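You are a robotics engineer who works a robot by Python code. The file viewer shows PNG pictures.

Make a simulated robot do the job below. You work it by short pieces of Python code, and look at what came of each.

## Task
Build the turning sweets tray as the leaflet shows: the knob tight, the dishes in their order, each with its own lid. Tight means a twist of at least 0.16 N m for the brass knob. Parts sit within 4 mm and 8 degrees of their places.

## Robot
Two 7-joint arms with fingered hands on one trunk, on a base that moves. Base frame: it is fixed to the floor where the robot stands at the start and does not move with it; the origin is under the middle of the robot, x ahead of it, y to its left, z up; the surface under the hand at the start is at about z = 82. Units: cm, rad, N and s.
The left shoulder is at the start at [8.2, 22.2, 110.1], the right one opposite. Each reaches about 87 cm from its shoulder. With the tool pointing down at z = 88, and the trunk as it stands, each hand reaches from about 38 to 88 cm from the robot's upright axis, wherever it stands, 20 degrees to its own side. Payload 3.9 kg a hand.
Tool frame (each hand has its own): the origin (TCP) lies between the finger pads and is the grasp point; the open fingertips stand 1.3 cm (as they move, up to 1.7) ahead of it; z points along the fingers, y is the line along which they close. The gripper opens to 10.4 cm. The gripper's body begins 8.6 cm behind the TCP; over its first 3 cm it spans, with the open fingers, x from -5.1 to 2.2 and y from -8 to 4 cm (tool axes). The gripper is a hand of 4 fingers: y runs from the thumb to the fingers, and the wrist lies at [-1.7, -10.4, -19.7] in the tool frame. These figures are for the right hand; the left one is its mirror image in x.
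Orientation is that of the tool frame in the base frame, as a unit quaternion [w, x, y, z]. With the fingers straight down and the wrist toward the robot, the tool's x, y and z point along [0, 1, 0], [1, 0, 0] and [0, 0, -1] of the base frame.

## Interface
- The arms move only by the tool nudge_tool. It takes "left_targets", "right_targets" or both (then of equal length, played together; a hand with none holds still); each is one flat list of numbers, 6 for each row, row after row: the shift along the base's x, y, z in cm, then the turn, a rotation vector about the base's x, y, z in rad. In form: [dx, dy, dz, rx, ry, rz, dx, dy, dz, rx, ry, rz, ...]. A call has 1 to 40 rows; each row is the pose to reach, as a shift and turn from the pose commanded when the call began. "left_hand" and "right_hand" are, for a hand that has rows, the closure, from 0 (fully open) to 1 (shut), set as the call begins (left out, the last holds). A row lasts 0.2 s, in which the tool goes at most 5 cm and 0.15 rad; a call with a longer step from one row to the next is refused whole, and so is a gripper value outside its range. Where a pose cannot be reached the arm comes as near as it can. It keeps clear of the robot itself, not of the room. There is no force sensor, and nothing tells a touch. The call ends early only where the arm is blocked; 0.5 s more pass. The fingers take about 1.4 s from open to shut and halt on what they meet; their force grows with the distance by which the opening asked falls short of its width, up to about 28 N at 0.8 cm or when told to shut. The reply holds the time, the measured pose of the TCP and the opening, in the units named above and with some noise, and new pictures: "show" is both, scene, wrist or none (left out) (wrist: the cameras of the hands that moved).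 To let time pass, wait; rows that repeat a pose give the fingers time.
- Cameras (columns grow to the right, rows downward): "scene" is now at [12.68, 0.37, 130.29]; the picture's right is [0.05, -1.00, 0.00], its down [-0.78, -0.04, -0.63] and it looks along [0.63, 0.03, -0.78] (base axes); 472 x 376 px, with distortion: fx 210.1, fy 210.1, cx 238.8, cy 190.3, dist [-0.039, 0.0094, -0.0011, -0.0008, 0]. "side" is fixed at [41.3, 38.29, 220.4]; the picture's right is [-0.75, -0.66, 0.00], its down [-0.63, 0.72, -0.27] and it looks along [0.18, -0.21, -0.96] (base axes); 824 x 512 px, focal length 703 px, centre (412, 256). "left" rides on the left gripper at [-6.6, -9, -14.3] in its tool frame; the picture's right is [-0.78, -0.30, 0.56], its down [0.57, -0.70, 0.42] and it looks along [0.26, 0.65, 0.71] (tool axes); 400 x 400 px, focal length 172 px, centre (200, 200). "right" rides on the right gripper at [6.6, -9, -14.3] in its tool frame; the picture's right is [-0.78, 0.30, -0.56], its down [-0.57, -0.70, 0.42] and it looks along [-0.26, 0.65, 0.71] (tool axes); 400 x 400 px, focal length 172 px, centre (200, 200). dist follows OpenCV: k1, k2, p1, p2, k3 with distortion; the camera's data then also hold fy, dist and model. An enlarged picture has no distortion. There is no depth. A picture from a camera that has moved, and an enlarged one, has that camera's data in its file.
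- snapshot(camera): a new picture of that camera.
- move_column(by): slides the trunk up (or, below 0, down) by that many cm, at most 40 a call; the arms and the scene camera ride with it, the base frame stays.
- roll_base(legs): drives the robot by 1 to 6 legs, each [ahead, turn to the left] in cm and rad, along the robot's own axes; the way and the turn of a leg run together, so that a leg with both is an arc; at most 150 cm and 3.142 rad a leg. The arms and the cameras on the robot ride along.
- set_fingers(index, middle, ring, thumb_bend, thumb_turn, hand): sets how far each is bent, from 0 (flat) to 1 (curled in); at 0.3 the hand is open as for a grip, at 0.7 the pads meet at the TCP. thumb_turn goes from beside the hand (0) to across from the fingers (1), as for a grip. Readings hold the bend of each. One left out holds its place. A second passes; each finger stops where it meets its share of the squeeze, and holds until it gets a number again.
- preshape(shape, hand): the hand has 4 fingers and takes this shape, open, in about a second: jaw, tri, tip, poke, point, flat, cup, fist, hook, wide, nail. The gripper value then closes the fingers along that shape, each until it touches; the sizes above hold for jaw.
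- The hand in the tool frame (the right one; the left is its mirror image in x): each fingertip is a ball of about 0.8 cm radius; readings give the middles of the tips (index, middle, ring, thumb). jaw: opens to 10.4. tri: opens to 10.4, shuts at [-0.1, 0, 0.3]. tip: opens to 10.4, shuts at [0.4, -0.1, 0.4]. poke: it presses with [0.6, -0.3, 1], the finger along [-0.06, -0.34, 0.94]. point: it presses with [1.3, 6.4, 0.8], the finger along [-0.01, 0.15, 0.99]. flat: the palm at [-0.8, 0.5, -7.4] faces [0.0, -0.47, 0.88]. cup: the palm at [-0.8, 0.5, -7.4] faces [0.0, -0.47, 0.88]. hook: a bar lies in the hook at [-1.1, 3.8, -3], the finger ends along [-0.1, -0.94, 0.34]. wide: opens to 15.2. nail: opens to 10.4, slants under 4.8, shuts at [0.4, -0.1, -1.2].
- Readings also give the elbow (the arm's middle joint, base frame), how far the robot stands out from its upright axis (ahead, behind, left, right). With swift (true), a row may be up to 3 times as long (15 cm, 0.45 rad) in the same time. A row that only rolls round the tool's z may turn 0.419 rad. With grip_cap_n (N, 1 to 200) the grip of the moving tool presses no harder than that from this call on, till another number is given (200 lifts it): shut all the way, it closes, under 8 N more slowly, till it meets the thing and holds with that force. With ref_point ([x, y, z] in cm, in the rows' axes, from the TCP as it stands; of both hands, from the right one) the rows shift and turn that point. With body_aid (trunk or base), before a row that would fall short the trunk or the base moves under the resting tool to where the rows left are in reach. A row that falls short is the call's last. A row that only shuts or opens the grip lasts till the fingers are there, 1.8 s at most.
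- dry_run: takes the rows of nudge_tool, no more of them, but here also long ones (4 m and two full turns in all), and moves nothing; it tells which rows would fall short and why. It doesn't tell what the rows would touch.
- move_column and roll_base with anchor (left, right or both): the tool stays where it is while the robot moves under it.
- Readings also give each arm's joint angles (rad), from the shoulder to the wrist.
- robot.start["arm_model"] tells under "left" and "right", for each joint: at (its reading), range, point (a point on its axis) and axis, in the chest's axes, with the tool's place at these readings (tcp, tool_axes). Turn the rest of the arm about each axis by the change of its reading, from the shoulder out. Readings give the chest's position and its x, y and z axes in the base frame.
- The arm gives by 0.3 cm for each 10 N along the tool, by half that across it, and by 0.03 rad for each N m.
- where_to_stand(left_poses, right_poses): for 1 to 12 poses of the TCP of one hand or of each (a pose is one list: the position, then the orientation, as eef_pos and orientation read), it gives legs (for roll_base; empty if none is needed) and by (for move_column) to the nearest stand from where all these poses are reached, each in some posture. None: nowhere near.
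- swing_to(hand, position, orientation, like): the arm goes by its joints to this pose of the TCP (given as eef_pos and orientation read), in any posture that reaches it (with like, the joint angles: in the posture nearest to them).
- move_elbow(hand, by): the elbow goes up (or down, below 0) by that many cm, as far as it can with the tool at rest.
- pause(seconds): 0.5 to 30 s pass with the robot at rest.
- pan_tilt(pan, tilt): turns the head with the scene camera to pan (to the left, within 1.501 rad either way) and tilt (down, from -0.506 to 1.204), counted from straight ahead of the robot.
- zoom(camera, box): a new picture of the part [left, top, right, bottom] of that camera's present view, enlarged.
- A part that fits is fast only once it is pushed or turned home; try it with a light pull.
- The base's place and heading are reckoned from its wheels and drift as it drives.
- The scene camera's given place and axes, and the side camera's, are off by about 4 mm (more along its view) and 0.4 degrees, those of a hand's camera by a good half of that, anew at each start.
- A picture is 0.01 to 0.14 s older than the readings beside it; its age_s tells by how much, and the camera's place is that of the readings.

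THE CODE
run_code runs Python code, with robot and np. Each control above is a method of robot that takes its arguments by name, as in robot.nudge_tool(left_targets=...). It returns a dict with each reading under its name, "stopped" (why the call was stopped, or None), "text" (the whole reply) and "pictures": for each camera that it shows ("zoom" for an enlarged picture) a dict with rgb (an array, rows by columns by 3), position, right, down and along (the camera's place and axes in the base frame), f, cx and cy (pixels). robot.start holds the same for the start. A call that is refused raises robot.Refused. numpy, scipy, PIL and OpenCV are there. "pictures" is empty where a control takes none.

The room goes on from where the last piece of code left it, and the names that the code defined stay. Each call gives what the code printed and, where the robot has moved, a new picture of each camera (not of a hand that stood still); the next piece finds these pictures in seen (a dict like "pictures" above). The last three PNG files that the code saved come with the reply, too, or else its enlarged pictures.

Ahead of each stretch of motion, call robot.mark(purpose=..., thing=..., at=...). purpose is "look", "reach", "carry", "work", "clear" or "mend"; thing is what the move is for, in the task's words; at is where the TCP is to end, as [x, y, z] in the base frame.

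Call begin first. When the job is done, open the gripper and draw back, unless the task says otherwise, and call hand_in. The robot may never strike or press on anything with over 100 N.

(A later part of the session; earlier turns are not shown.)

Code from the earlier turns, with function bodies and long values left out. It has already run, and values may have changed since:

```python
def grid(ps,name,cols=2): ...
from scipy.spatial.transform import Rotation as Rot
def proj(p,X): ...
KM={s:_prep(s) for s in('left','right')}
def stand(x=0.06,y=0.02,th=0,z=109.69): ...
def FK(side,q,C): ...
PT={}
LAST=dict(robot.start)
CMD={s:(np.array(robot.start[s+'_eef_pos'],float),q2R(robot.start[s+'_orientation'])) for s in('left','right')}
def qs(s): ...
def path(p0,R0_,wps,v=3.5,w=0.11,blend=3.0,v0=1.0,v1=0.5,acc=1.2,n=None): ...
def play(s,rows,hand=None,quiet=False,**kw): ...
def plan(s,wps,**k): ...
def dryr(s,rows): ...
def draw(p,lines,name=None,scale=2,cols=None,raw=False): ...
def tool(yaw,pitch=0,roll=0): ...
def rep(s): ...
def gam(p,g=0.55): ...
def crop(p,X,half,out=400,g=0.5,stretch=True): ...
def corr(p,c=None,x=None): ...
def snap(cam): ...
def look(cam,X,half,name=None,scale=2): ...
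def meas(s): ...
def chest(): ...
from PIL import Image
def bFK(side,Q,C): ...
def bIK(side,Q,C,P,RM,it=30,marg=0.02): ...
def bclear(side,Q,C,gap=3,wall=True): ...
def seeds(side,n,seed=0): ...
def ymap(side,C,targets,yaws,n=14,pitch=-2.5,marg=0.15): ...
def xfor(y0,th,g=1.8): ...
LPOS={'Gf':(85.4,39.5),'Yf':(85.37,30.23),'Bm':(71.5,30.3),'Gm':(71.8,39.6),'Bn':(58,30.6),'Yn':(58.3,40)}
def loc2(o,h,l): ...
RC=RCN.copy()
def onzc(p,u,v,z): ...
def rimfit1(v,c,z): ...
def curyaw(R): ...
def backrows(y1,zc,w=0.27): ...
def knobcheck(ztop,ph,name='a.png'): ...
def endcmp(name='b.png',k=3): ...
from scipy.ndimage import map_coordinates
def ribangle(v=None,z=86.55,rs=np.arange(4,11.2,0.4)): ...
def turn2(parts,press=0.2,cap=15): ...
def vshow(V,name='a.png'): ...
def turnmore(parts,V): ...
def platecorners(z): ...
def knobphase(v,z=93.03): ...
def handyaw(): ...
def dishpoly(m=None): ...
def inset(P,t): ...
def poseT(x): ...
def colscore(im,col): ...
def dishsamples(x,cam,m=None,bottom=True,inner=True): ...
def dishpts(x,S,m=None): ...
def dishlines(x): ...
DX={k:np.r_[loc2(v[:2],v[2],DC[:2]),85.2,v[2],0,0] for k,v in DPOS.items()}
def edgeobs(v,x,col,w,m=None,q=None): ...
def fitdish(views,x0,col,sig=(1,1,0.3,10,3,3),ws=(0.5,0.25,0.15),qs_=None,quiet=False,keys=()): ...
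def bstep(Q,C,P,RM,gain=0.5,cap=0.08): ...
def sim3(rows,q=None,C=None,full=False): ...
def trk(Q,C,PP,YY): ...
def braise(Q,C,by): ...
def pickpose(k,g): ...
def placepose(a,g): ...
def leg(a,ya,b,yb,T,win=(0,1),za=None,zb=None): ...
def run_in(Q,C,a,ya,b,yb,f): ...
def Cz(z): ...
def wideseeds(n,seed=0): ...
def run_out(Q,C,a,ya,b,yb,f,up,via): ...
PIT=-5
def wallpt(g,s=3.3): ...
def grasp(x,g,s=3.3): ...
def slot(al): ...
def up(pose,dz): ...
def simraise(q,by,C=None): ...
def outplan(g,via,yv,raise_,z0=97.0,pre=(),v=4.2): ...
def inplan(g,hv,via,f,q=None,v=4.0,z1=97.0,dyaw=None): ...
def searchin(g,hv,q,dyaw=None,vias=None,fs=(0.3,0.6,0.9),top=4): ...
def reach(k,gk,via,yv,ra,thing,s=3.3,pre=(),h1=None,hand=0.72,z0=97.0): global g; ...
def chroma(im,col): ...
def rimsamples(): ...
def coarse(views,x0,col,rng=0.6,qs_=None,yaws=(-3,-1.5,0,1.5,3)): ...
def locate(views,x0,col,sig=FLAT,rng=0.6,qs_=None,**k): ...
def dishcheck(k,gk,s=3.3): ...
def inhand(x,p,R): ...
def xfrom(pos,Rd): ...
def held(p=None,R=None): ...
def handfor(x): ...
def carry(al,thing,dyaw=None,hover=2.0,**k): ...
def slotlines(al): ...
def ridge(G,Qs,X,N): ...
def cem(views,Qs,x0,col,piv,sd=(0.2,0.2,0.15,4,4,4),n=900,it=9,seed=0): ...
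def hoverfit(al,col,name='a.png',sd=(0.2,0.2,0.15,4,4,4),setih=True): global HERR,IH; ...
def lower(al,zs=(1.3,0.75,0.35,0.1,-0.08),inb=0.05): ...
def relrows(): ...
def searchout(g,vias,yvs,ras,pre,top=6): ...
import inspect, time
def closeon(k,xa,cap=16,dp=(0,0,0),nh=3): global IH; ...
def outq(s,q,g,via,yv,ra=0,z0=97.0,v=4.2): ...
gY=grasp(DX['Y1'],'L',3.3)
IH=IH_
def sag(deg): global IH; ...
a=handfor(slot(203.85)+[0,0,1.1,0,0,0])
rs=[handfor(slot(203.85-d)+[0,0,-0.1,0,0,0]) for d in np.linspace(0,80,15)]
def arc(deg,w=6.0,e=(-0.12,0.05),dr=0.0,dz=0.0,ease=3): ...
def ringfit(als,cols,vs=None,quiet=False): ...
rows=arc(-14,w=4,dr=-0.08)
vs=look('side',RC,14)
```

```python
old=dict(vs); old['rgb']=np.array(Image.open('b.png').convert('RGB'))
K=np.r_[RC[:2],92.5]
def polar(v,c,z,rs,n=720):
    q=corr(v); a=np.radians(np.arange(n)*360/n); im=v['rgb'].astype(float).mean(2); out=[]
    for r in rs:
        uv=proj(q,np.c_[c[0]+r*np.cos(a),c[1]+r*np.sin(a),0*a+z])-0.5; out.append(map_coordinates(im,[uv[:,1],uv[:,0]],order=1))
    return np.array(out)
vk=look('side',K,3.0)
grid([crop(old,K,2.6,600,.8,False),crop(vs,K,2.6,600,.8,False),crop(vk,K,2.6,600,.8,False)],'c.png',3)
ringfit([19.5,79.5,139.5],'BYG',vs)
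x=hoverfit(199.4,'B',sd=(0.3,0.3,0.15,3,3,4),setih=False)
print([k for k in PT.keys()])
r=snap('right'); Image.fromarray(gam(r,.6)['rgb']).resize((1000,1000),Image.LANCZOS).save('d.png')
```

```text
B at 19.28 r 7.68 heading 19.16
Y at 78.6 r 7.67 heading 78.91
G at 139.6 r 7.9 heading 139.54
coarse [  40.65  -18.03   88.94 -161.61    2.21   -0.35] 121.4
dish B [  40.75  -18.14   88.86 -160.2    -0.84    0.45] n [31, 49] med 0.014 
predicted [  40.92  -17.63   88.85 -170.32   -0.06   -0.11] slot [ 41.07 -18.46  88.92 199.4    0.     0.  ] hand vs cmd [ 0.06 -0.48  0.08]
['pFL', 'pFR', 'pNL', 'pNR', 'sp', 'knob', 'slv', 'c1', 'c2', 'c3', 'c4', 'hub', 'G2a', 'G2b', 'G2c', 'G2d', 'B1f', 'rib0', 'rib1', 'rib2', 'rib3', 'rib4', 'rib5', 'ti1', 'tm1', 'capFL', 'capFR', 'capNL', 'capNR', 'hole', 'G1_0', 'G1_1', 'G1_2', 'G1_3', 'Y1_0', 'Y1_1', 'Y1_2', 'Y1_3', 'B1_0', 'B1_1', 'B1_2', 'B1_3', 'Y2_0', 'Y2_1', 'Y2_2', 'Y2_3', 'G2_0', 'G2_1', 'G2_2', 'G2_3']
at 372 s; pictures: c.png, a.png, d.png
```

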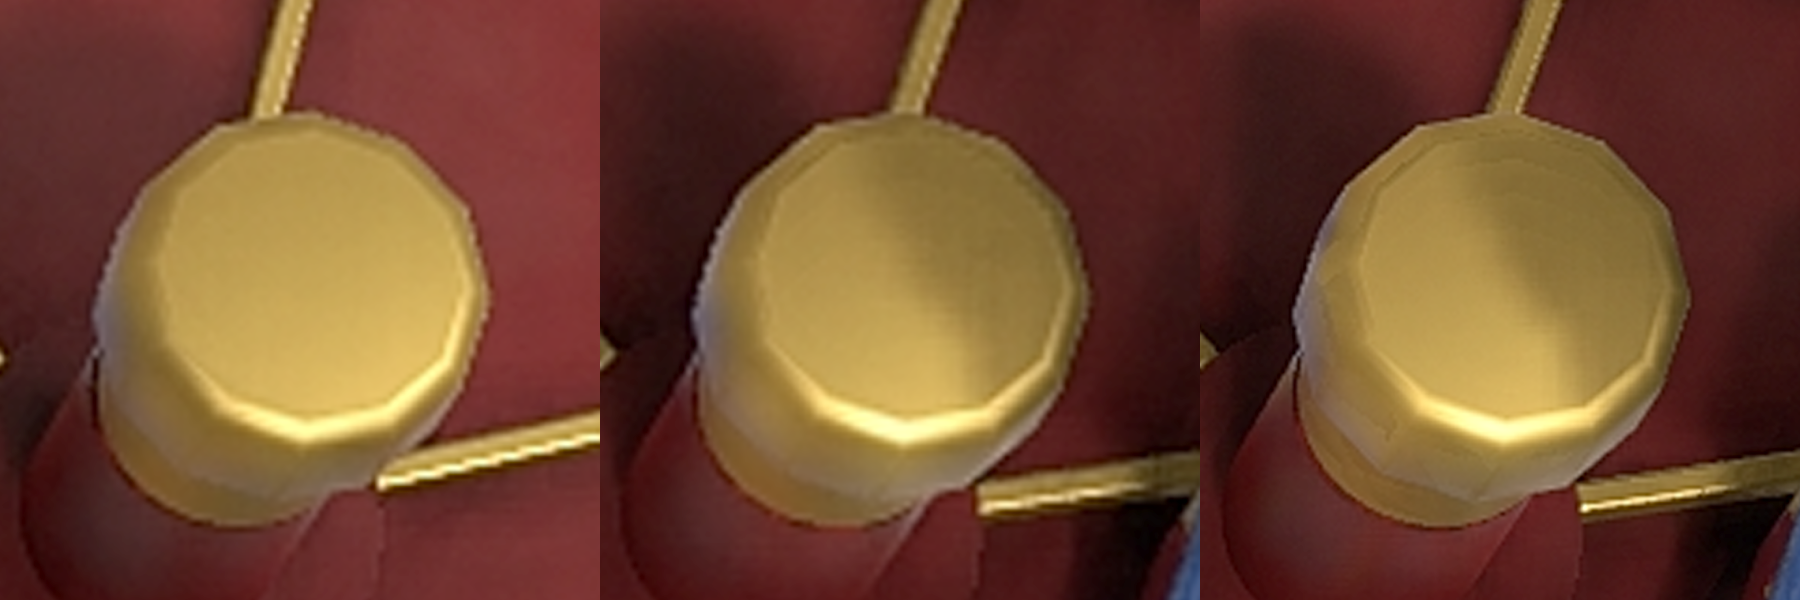

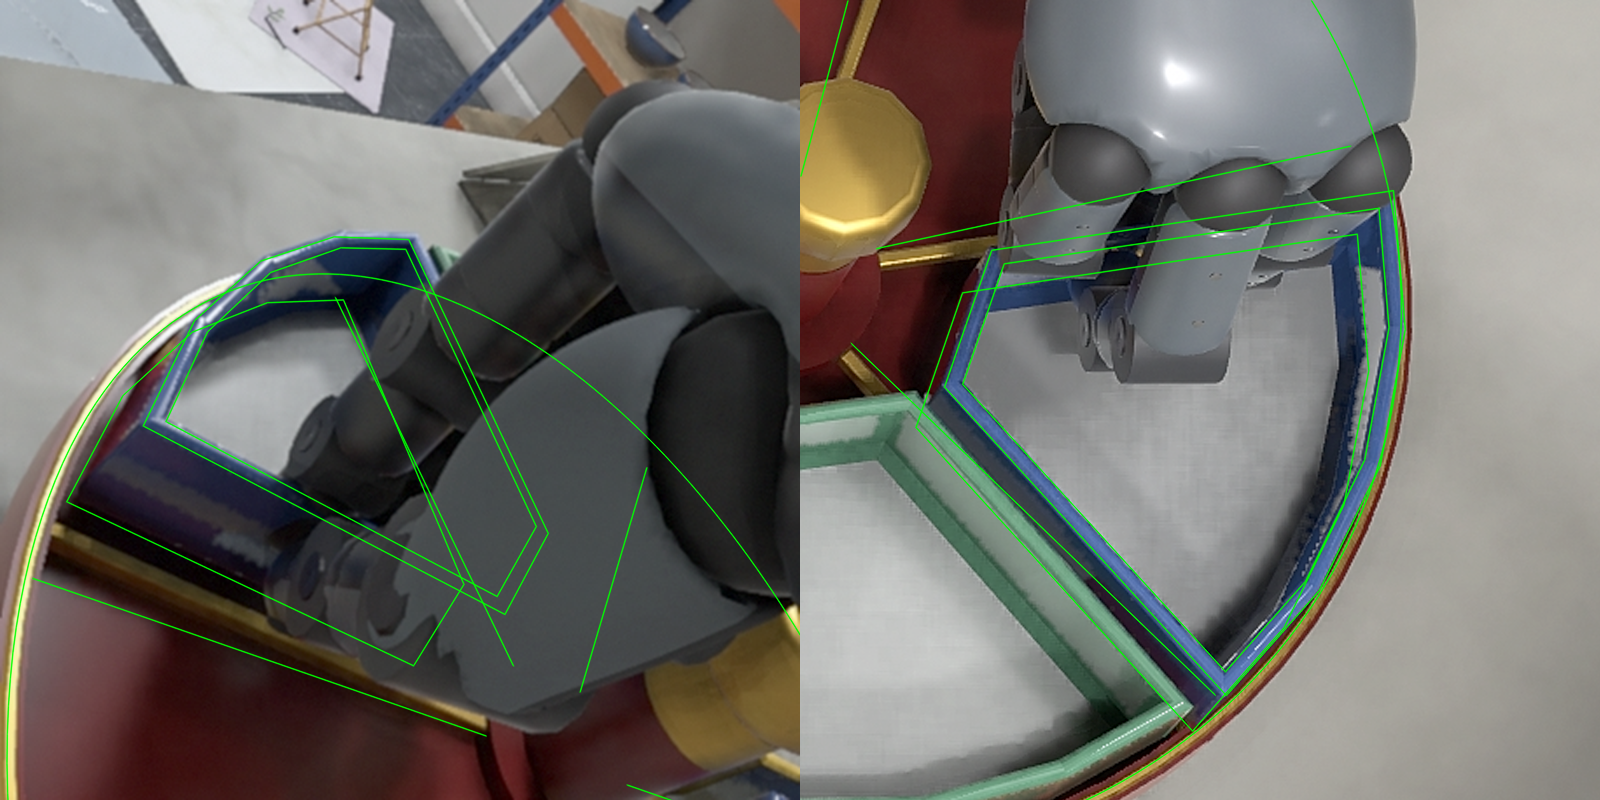

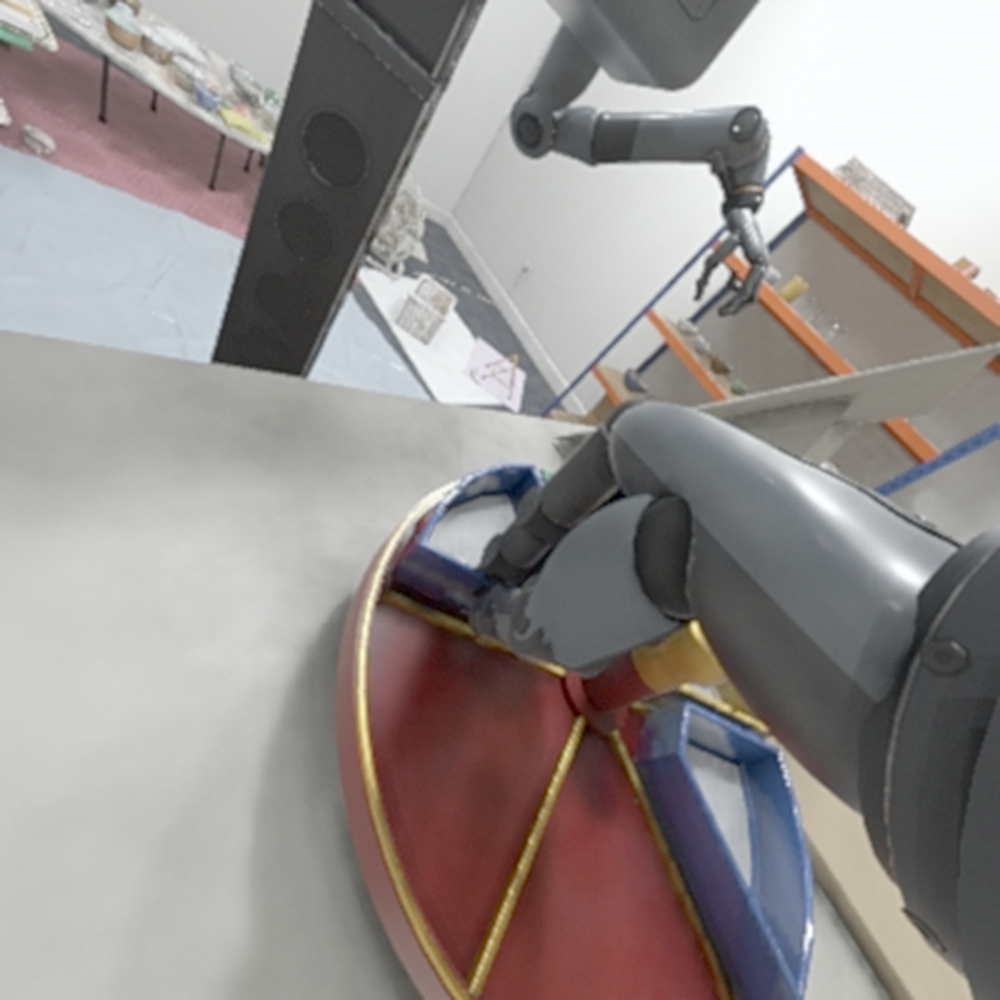

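```python
robot.mark(purpose='mend',thing='blue dish',at=[round(float(a),1) for a in arc(9)[-1][0]])
rows=arc(9.0,w=4,dz=0.1,ease=2); assert dryr('right',rows).startswith('every'); play('right',rows)
vs=look('side',RC,14); print(rimfit1(vs,RC,RC[2])); ringfit([19.5,79.5,139.5],'BYG',vs)
RIBA=49.3
x=hoverfit(199.3,'B',sd=(0.3,0.3,0.15,3,3,4),setih=False)
```

```text
right t 374.3 stop None pos [ 43.28 -20.74  88.4 ] err [-0.25  0.1   0.01] (read [-0.1  -0.06  0.02] ) rot [-1.  0. -6.] w 0.0 
   q [-0.98  0.91  0.74  1.59  1.98 -1.87 -2.16] elb [22.14, -29.04, 117.35] chest [-6.44, 6.15, 124.77] clr (14.2, 'table', 'cam')
   tips [[0.63, 0.31, 0.37], [-1.05, 0.68, 0.37], [-2.98, -0.43, -6.41], [0.01, -0.71, 0.33]] bend [0.7, 0.7, 1.0, 0.71, 1.0]
(array([ 48.41, -15.79,  11.8 ]), 87)
B at 18.94 r 7.7 heading 18.75
Y at 78.08 r 7.68 heading 78.53
G at 139.19 r 7.9 heading 139.11
coarse [  40.97  -18.25   88.93 -162.22    1.47   -0.27] 121.0
dish B [  40.99  -18.31   88.83 -161.08   -0.09   -0.83] n [25, 47] med 0.015 
predicted [  40.98  -18.31   88.85 -161.49   -0.06    0.01] slot [ 41.07 -18.45  88.92 199.3    0.     0.  ] hand vs cmd [-0.18  0.02 -0.03]
at 374 s; pictures: scene, right, side, a.png
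```

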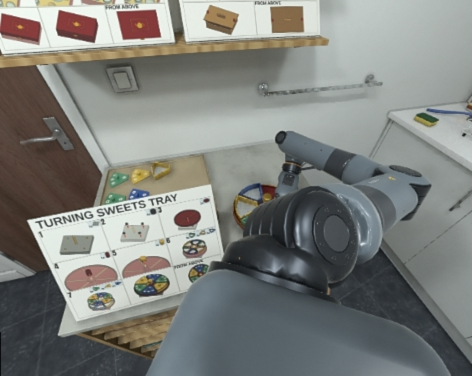

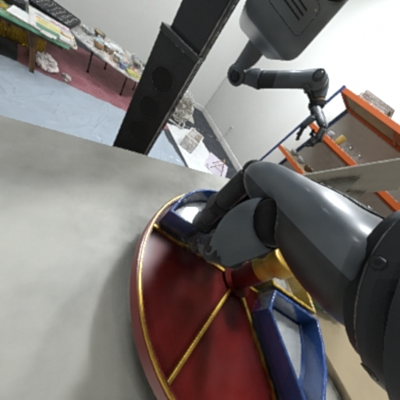

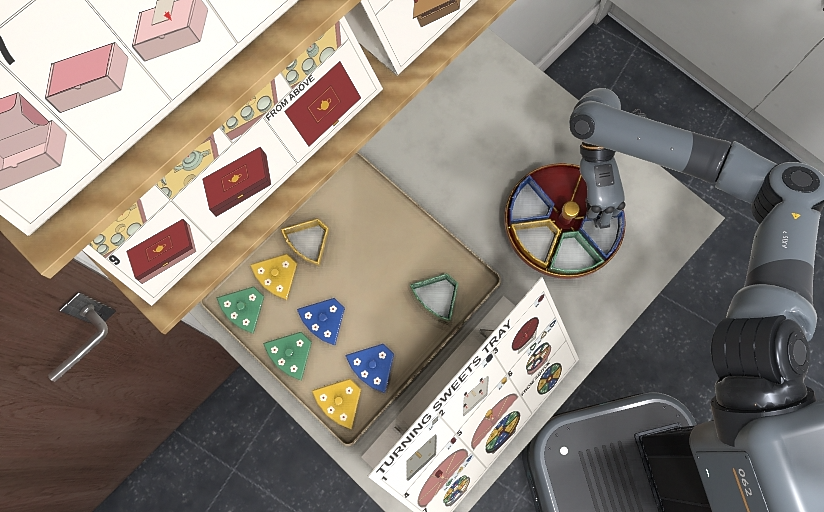

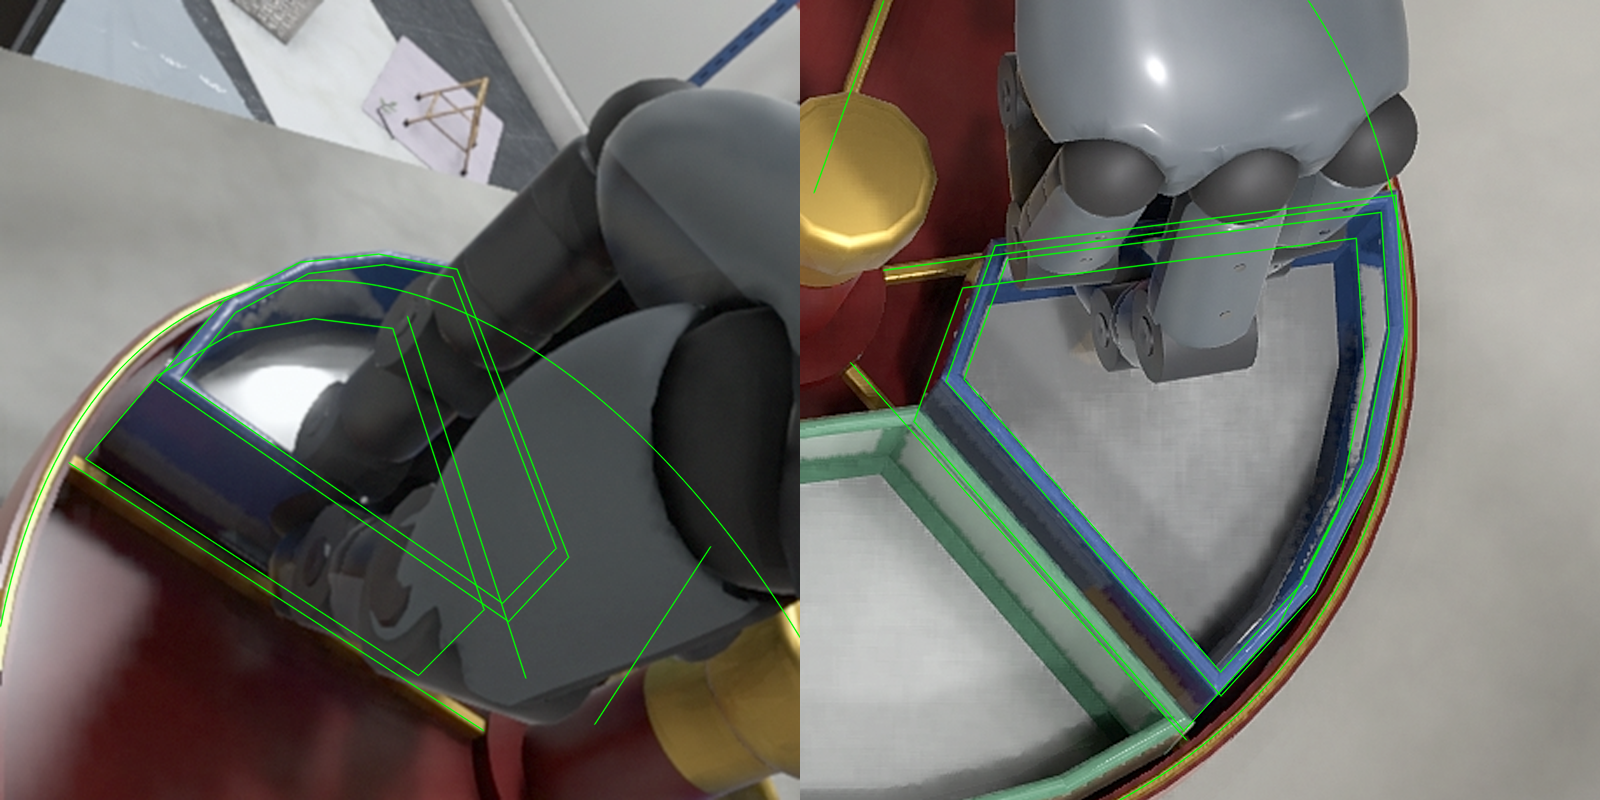

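```python
RIBA=48.8; RC=np.array([48.42,-15.82,87.1])
C=chest(); print(C[0], np.degrees(np.arctan2(C[1][1,0],C[1][0,0])))
yaws=list(range(-180,180,15))
tg={}
gy=grasp(slot(258.8),'L'); gg=grasp(slot(318.8),'A'); print(gy[0],curyaw(gy[1]),gg[0],curyaw(gg[1]))
tg['Y1@259']=gy[0]; tg['G2@319']=gg[0]; tg['G2 pick']=grasp(DX['G2'],'A')[0]
for al in (18.8,78.8,138.8,198.8,258.8,318.8): tg['s%d'%al]=np.r_[loc2(RC,al,(7.8,0)),90.3]
print(LPOS)
for k,v in LPOS.items(): tg[k]=np.r_[v[:2],84.6]
ymap('right',C,tg,yaws,n=16)
```

```text
[ -6.24   5.84 124.78] 55.057324366096374
[ 50.04 -22.68  88.31] -161.28018435819607 [ 57.01 -23.14  88.51] -41.2
{'Gf': (85.4, 39.5), 'Yf': (85.37, 30.23), 'Bm': (71.5, 30.3), 'Gm': (71.8, 39.6), 'Bn': (58, 30.6), 'Yn': (58.3, 40)}
          -180 -165 -150 -135 -120 -105  -90  -75  -60  -45  -30  -15    0   15   30   45   60   75   90  105  120  135  150  165 
Y1@259      13   13   13   13   13   12   11   11   12   13   13   13   13   13   13   13   13   13   13   13   13   13   13   13 
G2@319      13   13   13   13   13   13   13   13   13   13   13   13   13   13   13   13   13   13   13   13   13   13   13   13 
G2 pick      8    7    8    7    5    .    .    .   -2   -3   -3   -3   -0    0    2    2    1    3    6    9    9    9    8    8 
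s18         15   15   15   15   12    9    7    5    4    6    7    6    8   11   14   15   15   15   15   15   15   15   15   15 
s78         10   10   10    8    6    3   -0   -3   -2    1    0   -0    3    6    9   12   13   13   12   12   11   12   11   10 
s138         9    8    6    3    .    .    .    .    .    .    .    .    .   12   12   11   11   10   10   10   10    9    9    9 
s198        15   14   11    8   -2    .    .    2    .    .    .    9   15   15   15   15   15   15   15   15   15   15   15   15 
s258        15   15   15   15    2   -1   -2    7   13   12   13   15   15   15   15   15   15   15   15   15   15   15   15   15 
s318        15   15   15   15   15   13   11   10   11   13   12   13   15   15   15   15   15   15   15   15   15   15   15   15 
Gf           .    .    .    .    .    .    .    .    .    .    .    .    .    .    .    .    .    .    .    .    .    .    .    . 
Yf           .    .    .    .    .    .    .    .    .    .    .    .    .    .    .    .    .    .    .    .    .    .    .    . 
Bm           .    .    .    .    .    .    .    .    .    4    5    6    7    8    9    9    9    8    5    .    .    .    .    . 
Gm           .    .    .    .    .    .    .    .    .    .    .    2    5    6    7    6    8    3    .    .    .    .    .    . 
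Bn           .    .    .    .    .   -3   -0   -1   -3   -3    1   -0    0    1    2    4    5    6    8    8    8    6    5    4 
Yn           .    .    .    .    .    .    .    .   -3    2    1    0   -0    1    1    0    3    6    7    7    3    3    .    .
at 374 s; pictures: none, as the robot has not moved
```

```python
am=robot.start['arm_model']['right']; print([ (j['range']) for j in (am['joints'] if isinstance(am,dict) and 'joints' in am else am)] if not isinstance(am,dict) or 'joints' in am else am.keys())
IH_=IH; s0=CMD['right']; q0=qs('right'); best=[]
for via in [(62,-6,98),(70,2,97),(76,8,95),(80,14,95)]:
    for yv in (35,70,100):
        for ra in (0,8,16):
            r,q,i=outq(s0,q0,gY,via,yv,ra,z0=98); best.append((i['clr']-5*(i['err']>0.1),via,yv,ra,len(r),i,q))
best.sort(key=lambda r:-r[0])
for b in best[:6]: print(*b)
print('no raise:'); 
for b in [b for b in best if b[3]==0][:3]: print(*b)
IH=inhand(DX['Y1'],*gY); sag(8); hv=handfor(slot(258.8)+[0,0,3,0,0,0]); print(hv[0],curyaw(hv[1]))
def inbest(g,hv,q,dyaw,vias,fs=(0.2,0.4,0.6,0.8),top=3,z1=98.5):
    best=[]
    for via in vias:
        for f in fs:
            rows,q_,i=inplan(g,hv,via,f,q,z1=z1,dyaw=dyaw); best.append((i['dq']+0.01*len(rows)+5*(i['err']>0.1)+0.15*max(0,4-i['clr']),via,f,len(rows),i,q_,rows))
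    best.sort(key=lambda r:r[0])
    for b in best[:top]: print('    in',*b[1:6])
    return best[0]
for b in (best[0],[b for b in best if b[3]==0][0]):
    for dy in (170,-190):
        print(dy); inbest(gY,hv,b[-1],dy,[(68,0,98),(66,-10,98),(60,-8,98.5)],top=2)
IH=IH_
```

```text
dict_keys(['at', 'range', 'point', 'axis', 'slides', 'tcp', 'tool_axes'])
8.0 (80, 14, 95) 70 8 34 {'clr': 8.0, 'k': 11, 'what': ('wall', 'fing'), 'err': 0.06, 'dq': 0.43, 'elb': [45.0, 5.0, 125.0]} [ 1.32  1.1  -2.41  0.92  2.33 -0.03  0.32]
8.0 (80, 14, 95) 70 16 34 {'clr': 8.0, 'k': 0, 'what': ('wall', 'fing'), 'err': 0.03, 'dq': 0.3, 'elb': [45.0, 6.0, 125.0]} [ 1.32  1.09 -2.41  0.89  2.5  -0.06  0.15]
6.6 (76, 8, 95) 35 16 34 {'clr': 6.6, 'k': 9, 'what': ('wall', 'fing'), 'err': 0.02, 'dq': 0.21, 'elb': [46.0, -1.0, 122.0]} [ 1.02  1.26 -1.88  0.99  1.23 -0.13  1.05]
6.4 (76, 8, 95) 70 16 32 {'clr': 6.4, 'k': 11, 'what': ('wall', 'fing'), 'err': 0.03, 'dq': 0.51, 'elb': [46.0, -0.0, 123.0]} [ 1.08  1.25 -2.03  0.98  1.19 -0.08  1.18]
5.9 (70, 2, 97) 100 16 34 {'clr': 5.9, 'k': 15, 'what': ('wall', 'fing'), 'err': 0.02, 'dq': 0.36, 'elb': [45.0, -4.0, 118.0]} [ 0.7   1.24 -1.22  0.98  1.16 -0.35  0.74]
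5.8 (76, 8, 95) 70 8 32 {'clr': 5.8, 'k': 11, 'what': ('wall', 'fing'), 'err': 0.02, 'dq': 0.36, 'elb': [45.0, -4.0, 118.0]} [ 0.69  1.24 -1.2   0.98  1.15 -0.35  0.73]
no raise:
2.4 (70, 2, 97) 100 0 29 {'clr': 2.4, 'k': 28, 'what': ('leaf', 'elb'), 'err': 0.02, 'dq': 0.26, 'elb': [43.0, -4.0, 113.0]} [ 0.46  1.06 -0.56  0.94  0.94 -0.57  0.46]
2.3 (76, 8, 95) 100 0 31 {'clr': 2.3, 'k': 30, 'what': ('leaf', 'elb'), 'err': 0.02, 'dq': 0.27, 'elb': [42.0, -4.0, 112.0]} [ 0.46  1.05 -0.54  0.94  0.92 -0.58  0.45]
2.2 (62, -6, 98) 100 0 26 {'clr': 2.2, 'k': 25, 'what': ('leaf', 'elb'), 'err': 0.02, 'dq': 0.28, 'elb': [42.0, -4.0, 112.0]} [ 0.45  1.04 -0.53  0.94  0.92 -0.58  0.44]
[ 50.08 -22.66  91.33] -161.28018598420567
170
    in (68, 0, 98) 0.2 33 {'clr': 6.2, 'k': 15, 'what': ('shelf', 'wrist'), 'err': 1.47, 'dq': 0.32, 'elb': [36.0, -20.0, 132.0]} [ 1.7   2.15 -2.55  1.63  1.99 -1.66 -2.98]
    in (66, -10, 98) 0.2 35 {'clr': 6.5, 'k': 17, 'what': ('shelf', 'wrist'), 'err': 1.47, 'dq': 0.33, 'elb': [36.0, -20.0, 132.0]} [ 1.7   2.15 -2.55  1.63  1.99 -1.66 -2.98]
-190
    in (68, 0, 98) 0.6 34 {'clr': 9.1, 'k': 12, 'what': ('leaf', 'wrist'), 'err': 1.49, 'dq': 1.41, 'elb': [41.0, -10.0, 135.0]} [-1.13  2.18 -0.15  1.45  2.61 -1.41  2.98]
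    in (66, -10, 98) 0.6 34 {'clr': 7.9, 'k': 13, 'what': ('leaf', 'wrist'), 'err': 0.78, 'dq': 1.45, 'elb': [41.0, -10.0, 135.0]} [-1.13  2.18 -0.15  1.45  2.61 -1.41  2.98]
170
    in (68, 0, 98) 0.4 31 {'clr': 3.1, 'k': 0, 'what': ('leaf', 'elb'), 'err': 1.64, 'dq': 0.28, 'elb': [34.0, -24.0, 126.0]} [-0.98  1.47  0.39  1.55  1.85 -1.9  -2.92]
    in (60, -8, 98.5) 0.6 31 {'clr': 3.1, 'k': 0, 'what': ('leaf', 'elb'), 'err': 1.71, 'dq': 0.28, 'elb': [34.0, -24.0, 126.0]} [-0.98  1.47  0.39  1.55  1.85 -1.9  -2.92]
-190
    in (68, 0, 98) 0.6 34 {'clr': 3.1, 'k': 0, 'what': ('leaf', 'elb'), 'err': 0.26, 'dq': 0.31, 'elb': [41.0, -10.0, 135.0]} [-1.13  2.18 -0.15  1.45  2.61 -1.41  2.98]
    in (60, -8, 98.5) 0.8 34 {'clr': 3.1, 'k': 0, 'what': ('leaf', 'elb'), 'err': 0.81, 'dq': 0.59, 'elb': [41.0, -10.0, 135.0]} [-1.13  2.18 -0.15  1.45  2.61 -1.41  2.98]
at 374 s; pictures: none, as the robot has not moved
```

```python
print(am['range'],LAST['trunk travel left (down, up)'],LAST['robot x, y, heading'],LAST['stands out'])
tg2={'Y1 A':grasp(DX['Y1'],'A')[0],'Y1 L':gY[0],'G2 A':grasp(DX['G2'],'A')[0],'Y@259A':grasp(slot(258.8),'A')[0],'Y@259L':gy[0],'G@319':gg[0]}
for k in tg:
    if k[0]=='s' or k in LPOS: tg2[k]=tg[k]
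print('S1'); ymap('right',chest(),{k:tg2[k] for k in('Y1 A','Y@259A')},yaws,n=16,pitch=-5)
for y0,th,z in [(18,55,126),(26,55,127)]:
    x0=xfor(y0,th); print('stand',x0,y0,th,z); ymap('right',stand(x0,y0,th,z),tg2,yaws,n=14)
```

```text
[[-1.15192, 2.96706], [-0.40143, 2.56563], [-2.56563, 2.56563], [0.03491, 2.51327], [-2.86234, 2.86234], [-2.00713, 2.00713], [-3.00197, 3.00197]] [-70.2, 23.8] [-6.59, 6.0, 0.959] [50.7, 24.3, 43.6, 76.0]
S1
          -180 -165 -150 -135 -120 -105  -90  -75  -60  -45  -30  -15    0   15   30   45   60   75   90  105  120  135  150  165 
Y1 A         .    .    .    .    .    .    .    .    .    .    .    .    2    2    .    .    .    .    .    .    .    .    .    . 
Y@259A      13   13   13   13    1   -3    9   13   13   13   13   13   13   13   13   13   13   13   13   13   13   13   13   13 
stand -5.25 18 55 126
          -180 -165 -150 -135 -120 -105  -90  -75  -60  -45  -30  -15    0   15   30   45   60   75   90  105  120  135  150  165 
Y1 A         .    .    .    .    .    .    .    .    .    .    3    8    7    8    7    .    .    .    .    .    .    .    .    . 
Y1 L         .    .    .    .    .    .    .    .   -0    0    1    4    6    9    7    5    .    .    .    .    .    .    .    . 
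G2 A         8    7    8    7    7    6    6    5    3    2    0   -1   -2    0    2    2    1    3    6    8    8    9    8    8 
Y@259A      13   13   13   13   13   13   13   13   13   13   13   13   13   13   13   13   13   13   13   13   13   13   13   13 
Y@259L      13   13   13   13   13   12   11   11   12   13   13   13   13   13   13   13   13   13   13   13   13   13   13   13 
G@319       10   13   13   13   13   13   13   13   13   13   13   13   13   13   13   13   13   13   13    .    .    .    .    . 
s18         15   15   15   15   13   10    7    5    5    6    7    6    8   11   14   15   15   15   15   15   15   15   15   15 
s78         10   10   10    8    6    3   -0   -3   -2    1    0   -0    3    6    9   12   13   13   12   12   11   12   11   10 
s138         7    8    6    3   -0   -2   -1    1   -0   -0    3    6    9   12   12   11   11   10   10   10   10    9    9    7 
s198        10   14   11    8    6    6    7    8    7    7   10   12   15   15   15   15   15   15   15   15   15   15    3    8 
s258        15   15   15   15   13   11   11   12   13   12   13   15   15   15   15   15   15   15   15   15   15   15   15    2 
s318        15   15   15   15   15   13   11   11   11   13   12   13   15   15   15   15   15   15   15   15   15   15   15   15 
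Gf           .    .    .    .    .    .    .    .    .    .    .    .    .    .    .    .    .    .    .    .    .    .    .    . 
Yf           .    .    .    .    .    .    .    .    .    .    .    0    5    7    4    .    .    .    .    .    .    .    .    . 
Bm           .    .    .    .    .    .    0   -1   -1   -1    1    2    9    9    9    9    9    7    7    4    .    .    .    . 
Gm           .    .    .    .    .    .    .    .   -1   -1   -0    1    9    9    9    9    7    6    7    .    .    .    .    . 
Bn           6    7    7    8    9    9    8    .   -3   -2   -3   -3   -3    1    2    4    5    6    6    7    7    8    6    5 
Yn           4    .    .    3    4    5    6    7   -2   -3   -3   -3   -3   -2    1    0    3    6    7    7    7    7    4    4 
stand -4.75 26 55 127
          -180 -165 -150 -135 -120 -105  -90  -75  -60  -45  -30  -15    0   15   30   45   60   75   90  105  120  135  150  165 
Y1 A         .    .    .    .    .    .    .    .    .    1    3    4    7    7    7    .    .    .    .    .    .    .    .    . 
Y1 L         .    .    .    .    .    .    .    .    2    3    5    6    7    9    7    7    .    .    .    .    .    .    .    . 
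G2 A         8    7    8    7    7    6    6    5    1   -1   -1   -0   -0    0    2    2    1    3    6    6    8    9    8    8 
Y@259A      13   13   13   13   13   13   13   13   13   13   13   13   13   13   13   13   13    .    .    .    .    .    .    . 
Y@259L      13   13   13   13   13   12   11   11   12   13   13   13   13   13   13   13   13   13    .    .    .    .    .    . 
G@319        .    .   11   13   13   13   13   13   13   13   13   13   13   13   13   13    .    .    .    .    .    .    .    . 
s18         13   15   14   15   13   10    7    5    5    6    7    6    8   11   14   15   15   15   15   13   10    9   10    9 
s78         10   10   10    8    6    3   -0   -2   -2    1    0   -0    3    6    9   12   13   13   12   12   11   12   11   10 
s138         7    8    6    3   -0   -2   -1    2   -0   -0    3    6    9   12   12   11   11   10   10   10   10    9    9    6 
s198        11   14   11    8    6    6    7    8    7    7   10   12   15   15   15   15   15   15   15   15   15   15   15   -1 
s258        15   15   15   15   13   11   11   12   13   12   13   15   15   15   15   15   15   15   15    .    .    .    .   13 
s318         9   13   15   15   15   13   11   11   11   13   12   13   15   15   15   15   15    .    .    .    .    .    .    . 
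Gf           .    .    .    .    .    .    .    .    .    .    .    1    4    7    4    .    .    .    .    .    .    .    .    . 
Yf           .    .    .    .    .    .    .    .    .    .    5    8    7    7    7    .    .    .    .    .    .    .    .    . 
Bm           .    .    .    .    .    6    7    1    1    2    2    4    6    9    9    8    9    7    7    6    .    .    .    . 
Gm           .    .    .    .    .    .    .   -0   -0   -0    1    3    9    9    9    9    9    7    7    4    .    .    .    . 
Bn           7    7    7    8    9    9    8    6   -3   -3    1   -0    0   -1    2    3    5    6    6    7    8    8    9    8 
Yn           6    7    6    5    5    5    6    .   -2   -2   -3   -3   -3    1    1    0    3    6    6    7    7    7    6    5
at 374 s; pictures: none, as the robot has not moved
```

```python
l=snap('left'); r=snap('right'); print(meas('left')[0],LAST['left_elbow'])
grid([draw(gam(l,.7),[],scale=2),draw(gam(r,.7),[],scale=2)],'a.png',2)
```

```text
[ 9.75 50.24 99.24] [-31.35, 33.97, 99.28]
at 374 s; pictures: a.png
```

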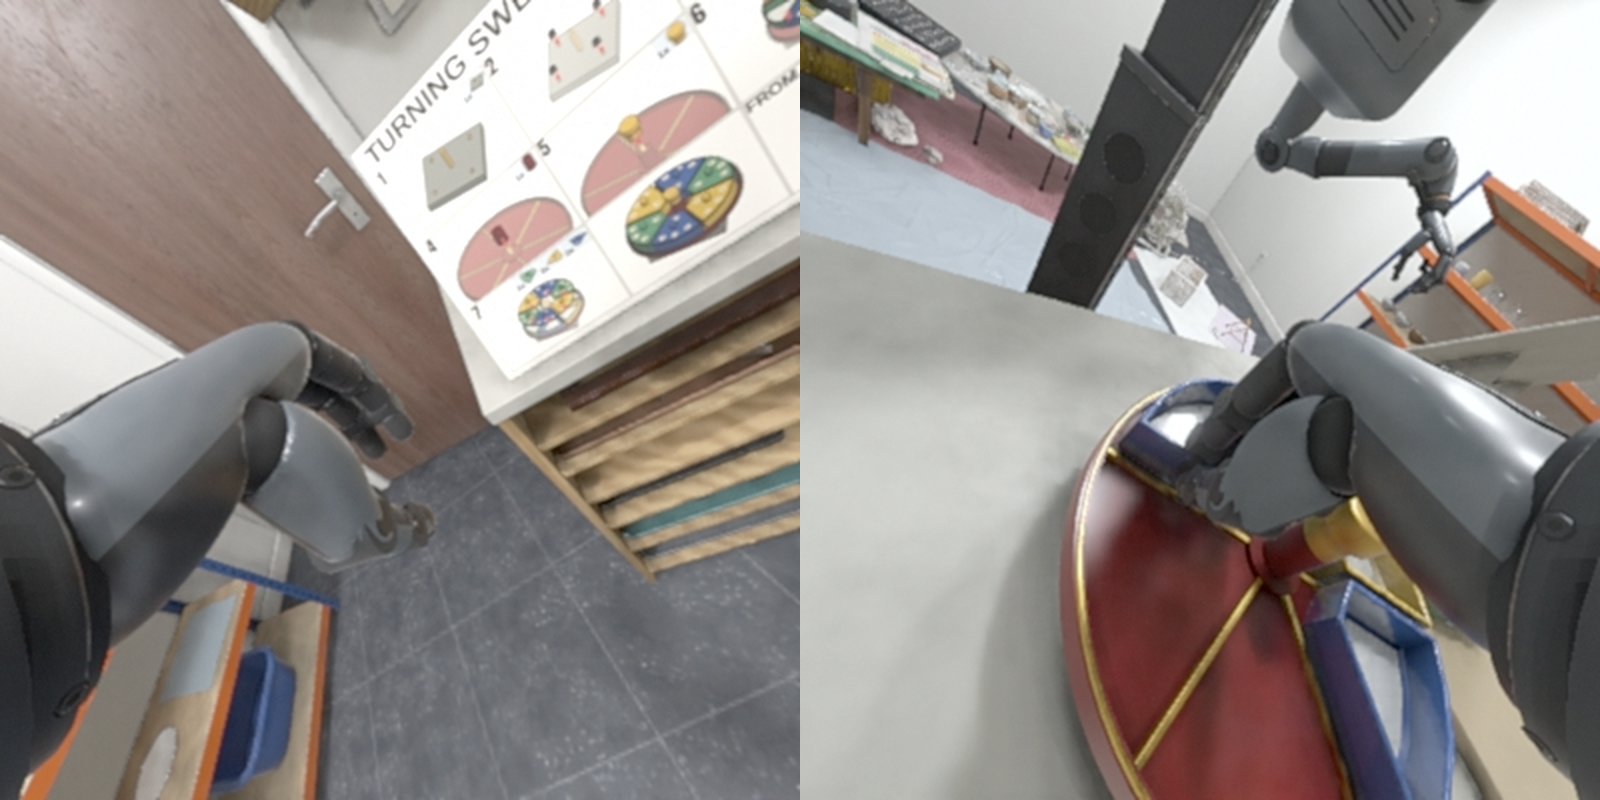

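```python
print('shelving foot',onzc(l,170,303.5,0),'front edge',onzc(l,155,395,10))
def bsim(Q0,cands,C):
    """cands: list of row lists; a row may be ('raise',by). returns end Q, clr, err, dq"""
    N=len(cands); Q=np.array(Q0,float).reshape(-1,7); Q=np.repeat(Q,N,0) if len(Q)==1 else Q.copy(); clr=np.full(N,99.); err=np.zeros(N); dq=np.zeros(N); tr=np.zeros(N)
    for k in range(max(map(len,cands))):
        i=np.array([j for j in range(N) if k<len(cands[j]) and not isinstance(cands[j][k][0],str)],int); ir=np.array([j for j in range(N) if k<len(cands[j]) and isinstance(cands[j][k][0],str)],int)
        if len(i):
            Qn,e=bstep(Q[i].copy(),C,np.array([cands[j][k][0] for j in i]),np.array([cands[j][k][1].as_matrix() for j in i])); d=np.abs(Qn-Q[i]).max(1); dq[i]=np.maximum(dq[i],d); tr[i]+=d; Q[i]=Qn; err[i]=np.maximum(err[i],e)
        if len(ir): Q[ir]=braise(Q[ir],C,np.array([cands[j][k][1] for j in ir],float))
        a=np.r_[i,ir].astype(int); clr[a]=np.minimum(clr[a],bclear('right',Q[a],C,wall=False))
    return Q,clr,err,dq,tr
def ypath(s,ys,wps,**k):
    """waypoints (p,yaw,R or None) with unwrapped yaws; long turns are split so that they go the way meant"""
    out=[]; p0,R0=s; y0=ys
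    for p,y,R in wps:
        R=R if R is not None else tool(y,PIT); n=int(abs(y-y0)//150)+1
        for j in range(1,n):
            t=j/n; out.append((p0+(np.array(p,float)-p0)*t,Rot.from_euler('z',(y-y0)*t,degrees=True)*R0))
        out.append((np.array(p,float),R)); p0,R0,y0=np.array(p,float),R,y
    return path(*s,out,**k)
def legcands(s,ys,g,yg,vias,fs,ras=(0,),z0=97.5,z1=None,v=4.2,up0=None):
    """from pose s (yaw ys) to pose g (yaw yg) through one via"""
    out=[]
    for via in vias:
        for f in fs:
            for ra in ras:
                yv=ys+(yg-ys)*f; a=(np.r_[s[0][:2],up0 or z0],ys,s[1]); b=(np.r_[g[0][:2],z1 or z0],yg,g[1]); vv=(np.array(via,float),yv,None)
                if ra:
                    r1=ypath(s,ys,[a,vv],v=v,w=0.13); rows=r1+[('raise',ra)]+ypath(r1[-1],yv,[b,(g[0],yg,g[1])],v=v,w=0.13)
                else: rows=ypath(s,ys,[a,vv,b,(g[0],yg,g[1])],v=v,w=0.13)
                out.append((via,f,ra,rows))
    return out
def bestleg(q,C,cs,top=3,want=4.5,tag=''):
    Q,clr,err,dq,tr=bsim(q,[c[-1] for c in cs],C); n=np.array([len(c[-1]) for c in cs]); ra=np.array([c[2]!=0 for c in cs])
    cost=0.05*n+0.5*ra+2*np.maximum(0,dq-0.3)+0.1*tr+0.6*np.maximum(0,want-clr)+3*np.maximum(0,2.5-clr)+20*(err>0.1)+err; o=np.argsort(cost)
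    for j in o[:top]: print(tag,cs[j][:3],'n',n[j],'clr %.1f err %.2f dq %.2f cost %.1f'%(clr[j],err[j],dq[j],cost[j]),Q[j].round(2),FK('right',Q[j],C)['P'][3].round(0))
    return [(cost[j],cs[j],Q[j]) for j in o]
t0=time.time()
C2=stand(-4.75,26,55,127)
# postures that reach the pick of Y1 from there
Qs,e=bIK('right',seeds('right',60),C2,np.tile(gY[0],(60,1)),np.tile(gY[1].as_matrix(),(60,1,1)),marg=0.12); c=bclear('right',Qs,C2,wall=False); ok=np.where((e<0.1)&(c>3.5))[0]
ok=ok[np.argsort(Qs[ok,2])]
for j in ok[::max(1,len(ok)//6)]: print(Qs[j].round(2),c[j].round(1),FK('right',Qs[j],C2)['P'][3].round(0))
IH_=IH; IH=inhand(DX['Y1'],*gY); sag(8); hvY=handfor(slot(258.8)+[0,0,3,0,0,0]); IH=IH_
cs=legcands(gY,29,hvY,-161.3,[(70,5,98),(68,-8,98),(62,-12,98.5),(60,0,98.5)],(0.15,0.35,0.55,0.8),z0=92,z1=98.5)
for j in ok[::max(1,len(ok)//3)]: bestleg(Qs[j],C2,cs,top=2,tag='Y1 in')
print(time.time()-t0)
```

```text
shelving foot [ 55.42 162.17   0.  ] front edge [  3.91 161.09  10.  ]
[ 1.09  1.43 -2.45  1.1   1.62  0.34  0.86] 7.1 [ 47.  15. 127.]
[ 0.69  1.53 -1.8   1.11  1.22  0.18  0.98] 6.8 [ 45.  10. 126.]
[ 0.68  1.52 -1.52  0.98  2.73 -0.2  -0.65] 8.6 [ 46.  11. 126.]
[ 0.52  1.53 -1.3   1.05  2.38 -0.17 -0.37] 8.6 [ 45.   9. 125.]
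[ 0.13  1.4  -0.93  0.83 -0.17  0.28  1.99] 5.6 [ 43.   6. 120.]
[ 0.05  1.32 -0.66  0.74 -0.57  0.36  2.19] 3.7 [ 42.   6. 118.]
[ 0.03  1.39 -0.54  1.1   1.58 -0.3   0.07] 5.8 [ 42.   5. 120.]
Y1 in ((70, 5, 98), 0.8, 0) n 37 clr 8.0 err 0.54 dq 0.95 cost 24.1 [ 0.22  1.69 -1.79  0.92  2.5  -1.44  2.55] [ 42.   4. 128.]
Y1 in ((70, 5, 98), 0.55, 0) n 34 clr 8.3 err 0.75 dq 0.96 cost 24.2 [ 0.25  1.69 -1.84  0.92  2.52 -1.44  2.54] [ 42.   4. 128.]
Y1 in ((62, -12, 98.5), 0.15, 0) n 39 clr 3.9 err 2.25 dq 0.56 cost 25.8 [-0.43  1.69 -0.91  0.96  2.26 -1.51  2.66] [ 40.   0. 128.]
Y1 in ((68, -8, 98), 0.15, 0) n 38 clr 5.1 err 2.68 dq 0.59 cost 25.8 [-0.44  1.69 -0.89  0.96  2.25 -1.52  2.66] [ 40.   0. 128.]
Y1 in ((68, -8, 98), 0.8, 0) n 34 clr 9.0 err 0.04 dq 0.63 cost 2.8 [-0.57  1.67 -0.71  0.97  2.19 -1.54  2.68] [ 39.  -0. 128.]
Y1 in ((70, 5, 98), 0.55, 0) n 34 clr 9.0 err 0.04 dq 0.65 cost 2.9 [-0.38  1.7  -0.98  0.96  2.28 -1.51  2.65] [ 40.   1. 128.]
1.324660062789917
at 374 s; pictures: none, as the robot has not moved
```

```python
VI=[(60,-1,98),(66,4,98),(68,-8,98),(62,8,98),(72,12,97)]
def costs(cs,clr,err,dq,tr,want=4.5):
    n=np.array([len(c[-1]) for c in cs]); ra=np.array([c[2]!=0 for c in cs])
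    return 0.05*n+0.5*ra+2*np.maximum(0,dq-0.3)+0.1*tr+0.6*np.maximum(0,want-clr)+3*np.maximum(0,2.5-clr)+20*(err>0.1)+err
def wrapnear(y,ref): return ref+(y-ref+180)%360-180
def expand(beam,targets,C,ras,z0,z1,keep,fs=(0.25,0.5,0.8),vias=VI):
    """beam: list of dict(q,s,y,cost,log); targets(b) -> list of (pose,yaw,info)"""
    cs=[];Q0=[];own=[]
    for b in beam:
        for g_,y_,info in targets(b):
            for c in legcands(b['s'],b['y'],g_,y_,vias,fs,ras,z0=z0,z1=z1): cs.append(c);Q0.append(b['q']);own.append((b,g_,y_,info))
    Q,clr,err,dq,tr=bsim(np.array(Q0),[c[-1] for c in cs],C); co=costs(cs,clr,err,dq,tr)+np.array([o[0]['cost'] for o in own]); out=[]; seen_={}
    for j in np.argsort(co):
        b,g_,y_,info=own[j]; key=(str(info),round(y_),tuple(np.round(Q[j][[2,4]]/0.8)))
        if key in seen_: continue
        seen_[key]=1; out.append(dict(q=Q[j],s=g_,y=y_,cost=co[j],info=info,log=b['log']+[(info,round(y_),cs[j][:3],len(cs[j][-1]),round(clr[j],1),round(err[j],2),round(dq[j],2))]))
        if len(out)>=keep: break
    return out
def show(b):
    print('cost',round(b['cost'],1))
    for l_ in b['log']: print('   ',*l_)
gG=grasp(DX['G2'],'A'); IH_=IH; IH=inhand(DX['G2'],*gG); sag(-7); hvG=handfor(slot(318.8)+[0,0,0,0,0,0]); IH=inhand(DX['Y1'],*gY); sag(8); hvY=handfor(slot(258.8)); IH=IH_
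def dishseq(C):
    Qs,e=bIK('right',seeds('right',40),C,np.tile(gY[0],(40,1)),np.tile(gY[1].as_matrix(),(40,1,1)),marg=0.12); c=bclear('right',Qs,C,wall=False); ok=np.where((e<0.1)&(c>3.5)&(Qs[:,4]>0.5))[0]; ok=ok[np.argsort(Qs[ok,2])]
    beam=[dict(q=Qs[j],s=gY,y=29,cost=0,log=[(Qs[j].round(2).tolist(),)]) for j in ok[::max(1,len(ok)//2)]]
    beam=expand(beam,lambda b:[(hvY,-161.3,'Y1 in')],C,(0,),92,98.5,2)
    beam=expand(beam,lambda b:[(gG,88.4,'G2 out'),(gG,88.4-360,'G2 out')],C,(0,8),98,92,3,vias=VI[:4])
    beam=expand(beam,lambda b:[(hvG,b['y']-129.6,'G2 in'),(hvG,b['y']+230.4,'G2 in')],C,(0,),92,98,2,vias=VI[:4]); return beam
t0=time.time(); DS={}
for y0,th,z in [(27,55,126),(27,60,128)]:
    x0=xfor(y0,th,2.3); C=stand(x0,y0,th,z); print('stand',x0,y0,th,z); DS[(y0,th,z)]=dishseq(C); show(DS[(y0,th,z)][0]); print(time.time()-t0)
```

```text
stand -5.25 27 55 126
cost 37.6
    [0.31, 1.52, -1.01, 1.06, 2.13, -0.22, -0.23]
    Y1 in -161 ((72, 12, 97), 0.8, 0) 39 6.3 0.07 0.78
    G2 out 88 ((68, -8, 98), 0.8, 8) 48 2.6 4.63 1.64
    G2 in -41 ((68, -8, 98), 0.5, 0) 26 3.7 0.02 0.13
3.690040349960327
stand -4.5 27 60 128
cost 40.7
    [0.05, 1.52, -1.11, 1.01, 0.73, 0.21, 1.31]
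    Y1 in -161 ((72, 12, 97), 0.8, 0) 39 6.3 0.04 0.42
    G2 out 88 ((68, -8, 98), 0.5, 0) 42 0.7 3.98 1.14
    G2 in -41 ((68, -8, 98), 0.5, 0) 26 4.2 0.02 0.1
7.31228232383728
at 374 s; pictures: none, as the robot has not moved
```

```python
C1=chest(); N=300; rng=np.random.default_rng(1); m=KM['right']; S=rng.uniform(m['lo']+0.2,m['hi']-0.2,(N,7))
Qs,e=bIK('right',S,C1,np.tile(hvY[0],(N,1)),np.tile(hvY[1].as_matrix(),(N,1,1)),marg=0.05,it=50); c=bclear('right',Qs,C1,wall=False); ok=np.where((e<0.1)&(c>3))[0]
E=bFK('right',Qs[ok],C1)['P'][:,3]; mg=np.minimum(Qs[ok]-m['lo'],m['hi']-Qs[ok]).min(1); seen_=set()
for j in np.argsort(-mg):
    key=tuple(np.round(Qs[ok[j]][[0,2,4,6]]/1.0))
    if key in seen_: continue
    seen_.add(key); print(Qs[ok[j]].round(2),'marg %.2f clr %.1f'%(mg[j],c[ok[j]]),E[j].round(0))
    if len(seen_)>14: break
```

```text
[ 0.74  1.86 -2.05  1.2  -0.8   1.5  -0.35] marg 0.50 clr 10.9 [ 41. -16. 131.]
[ 0.46  1.87 -1.76  1.21 -0.81  1.52 -0.34] marg 0.49 clr 10.9 [ 40. -16. 131.]
[ 0.18  1.86 -1.45  1.2  -0.82  1.53 -0.33] marg 0.48 clr 10.9 [ 40. -17. 130.]
[-0.54  1.8  -0.63  1.16 -0.91  1.59 -0.28] marg 0.41 clr 10.9 [ 39. -18. 129.]
[-0.64  1.76 -0.47  1.14 -0.96  1.62 -0.27] marg 0.38 clr 10.9 [ 39. -19. 129.]
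[ 1.15  0.72  2.26  1.5   0.93  1.5  -1.31] marg 0.31 clr 3.9 [ 43.   9. 118.]
[ 2.78  2.07  2.36  1.03 -1.    1.6  -0.32] marg 0.19 clr 10.9 [ 39. -17. 129.]
[-0.81  1.38  0.27  1.5   1.74 -1.92 -2.92] marg 0.08 clr 10.9 [ 34. -24. 123.]
[-0.74  1.39  0.16  1.1  -1.52  1.93 -0.17] marg 0.08 clr 10.9 [ 34. -24. 122.]
[ 1.4   1.03  2.5   1.41  0.47  1.31 -1.05] marg 0.07 clr 10.9 [ 46.   4. 127.]
[ 1.14  0.75  2.5   1.18 -2.31 -1.51  2.19] marg 0.07 clr 3.4 [ 44.   9. 118.]
[ 1.14  0.75  2.5   1.18 -2.31 -1.51  2.2 ] marg 0.06 clr 3.5 [ 44.   9. 118.]
[ 1.14  1.84 -2.5   1.19 -0.76  1.48 -0.38] marg 0.06 clr 10.9 [ 41. -15. 131.]
[ 2.68  2.09  2.5   1.03 -1.04  1.62 -0.3 ] marg 0.06 clr 10.9 [ 39. -18. 129.]
[ 1.41  1.05  2.51  1.4   0.45  1.3  -1.04] marg 0.06 clr 10.9 [ 46.   4. 127.]
at 374 s; pictures: none, as the robot has not moved
```

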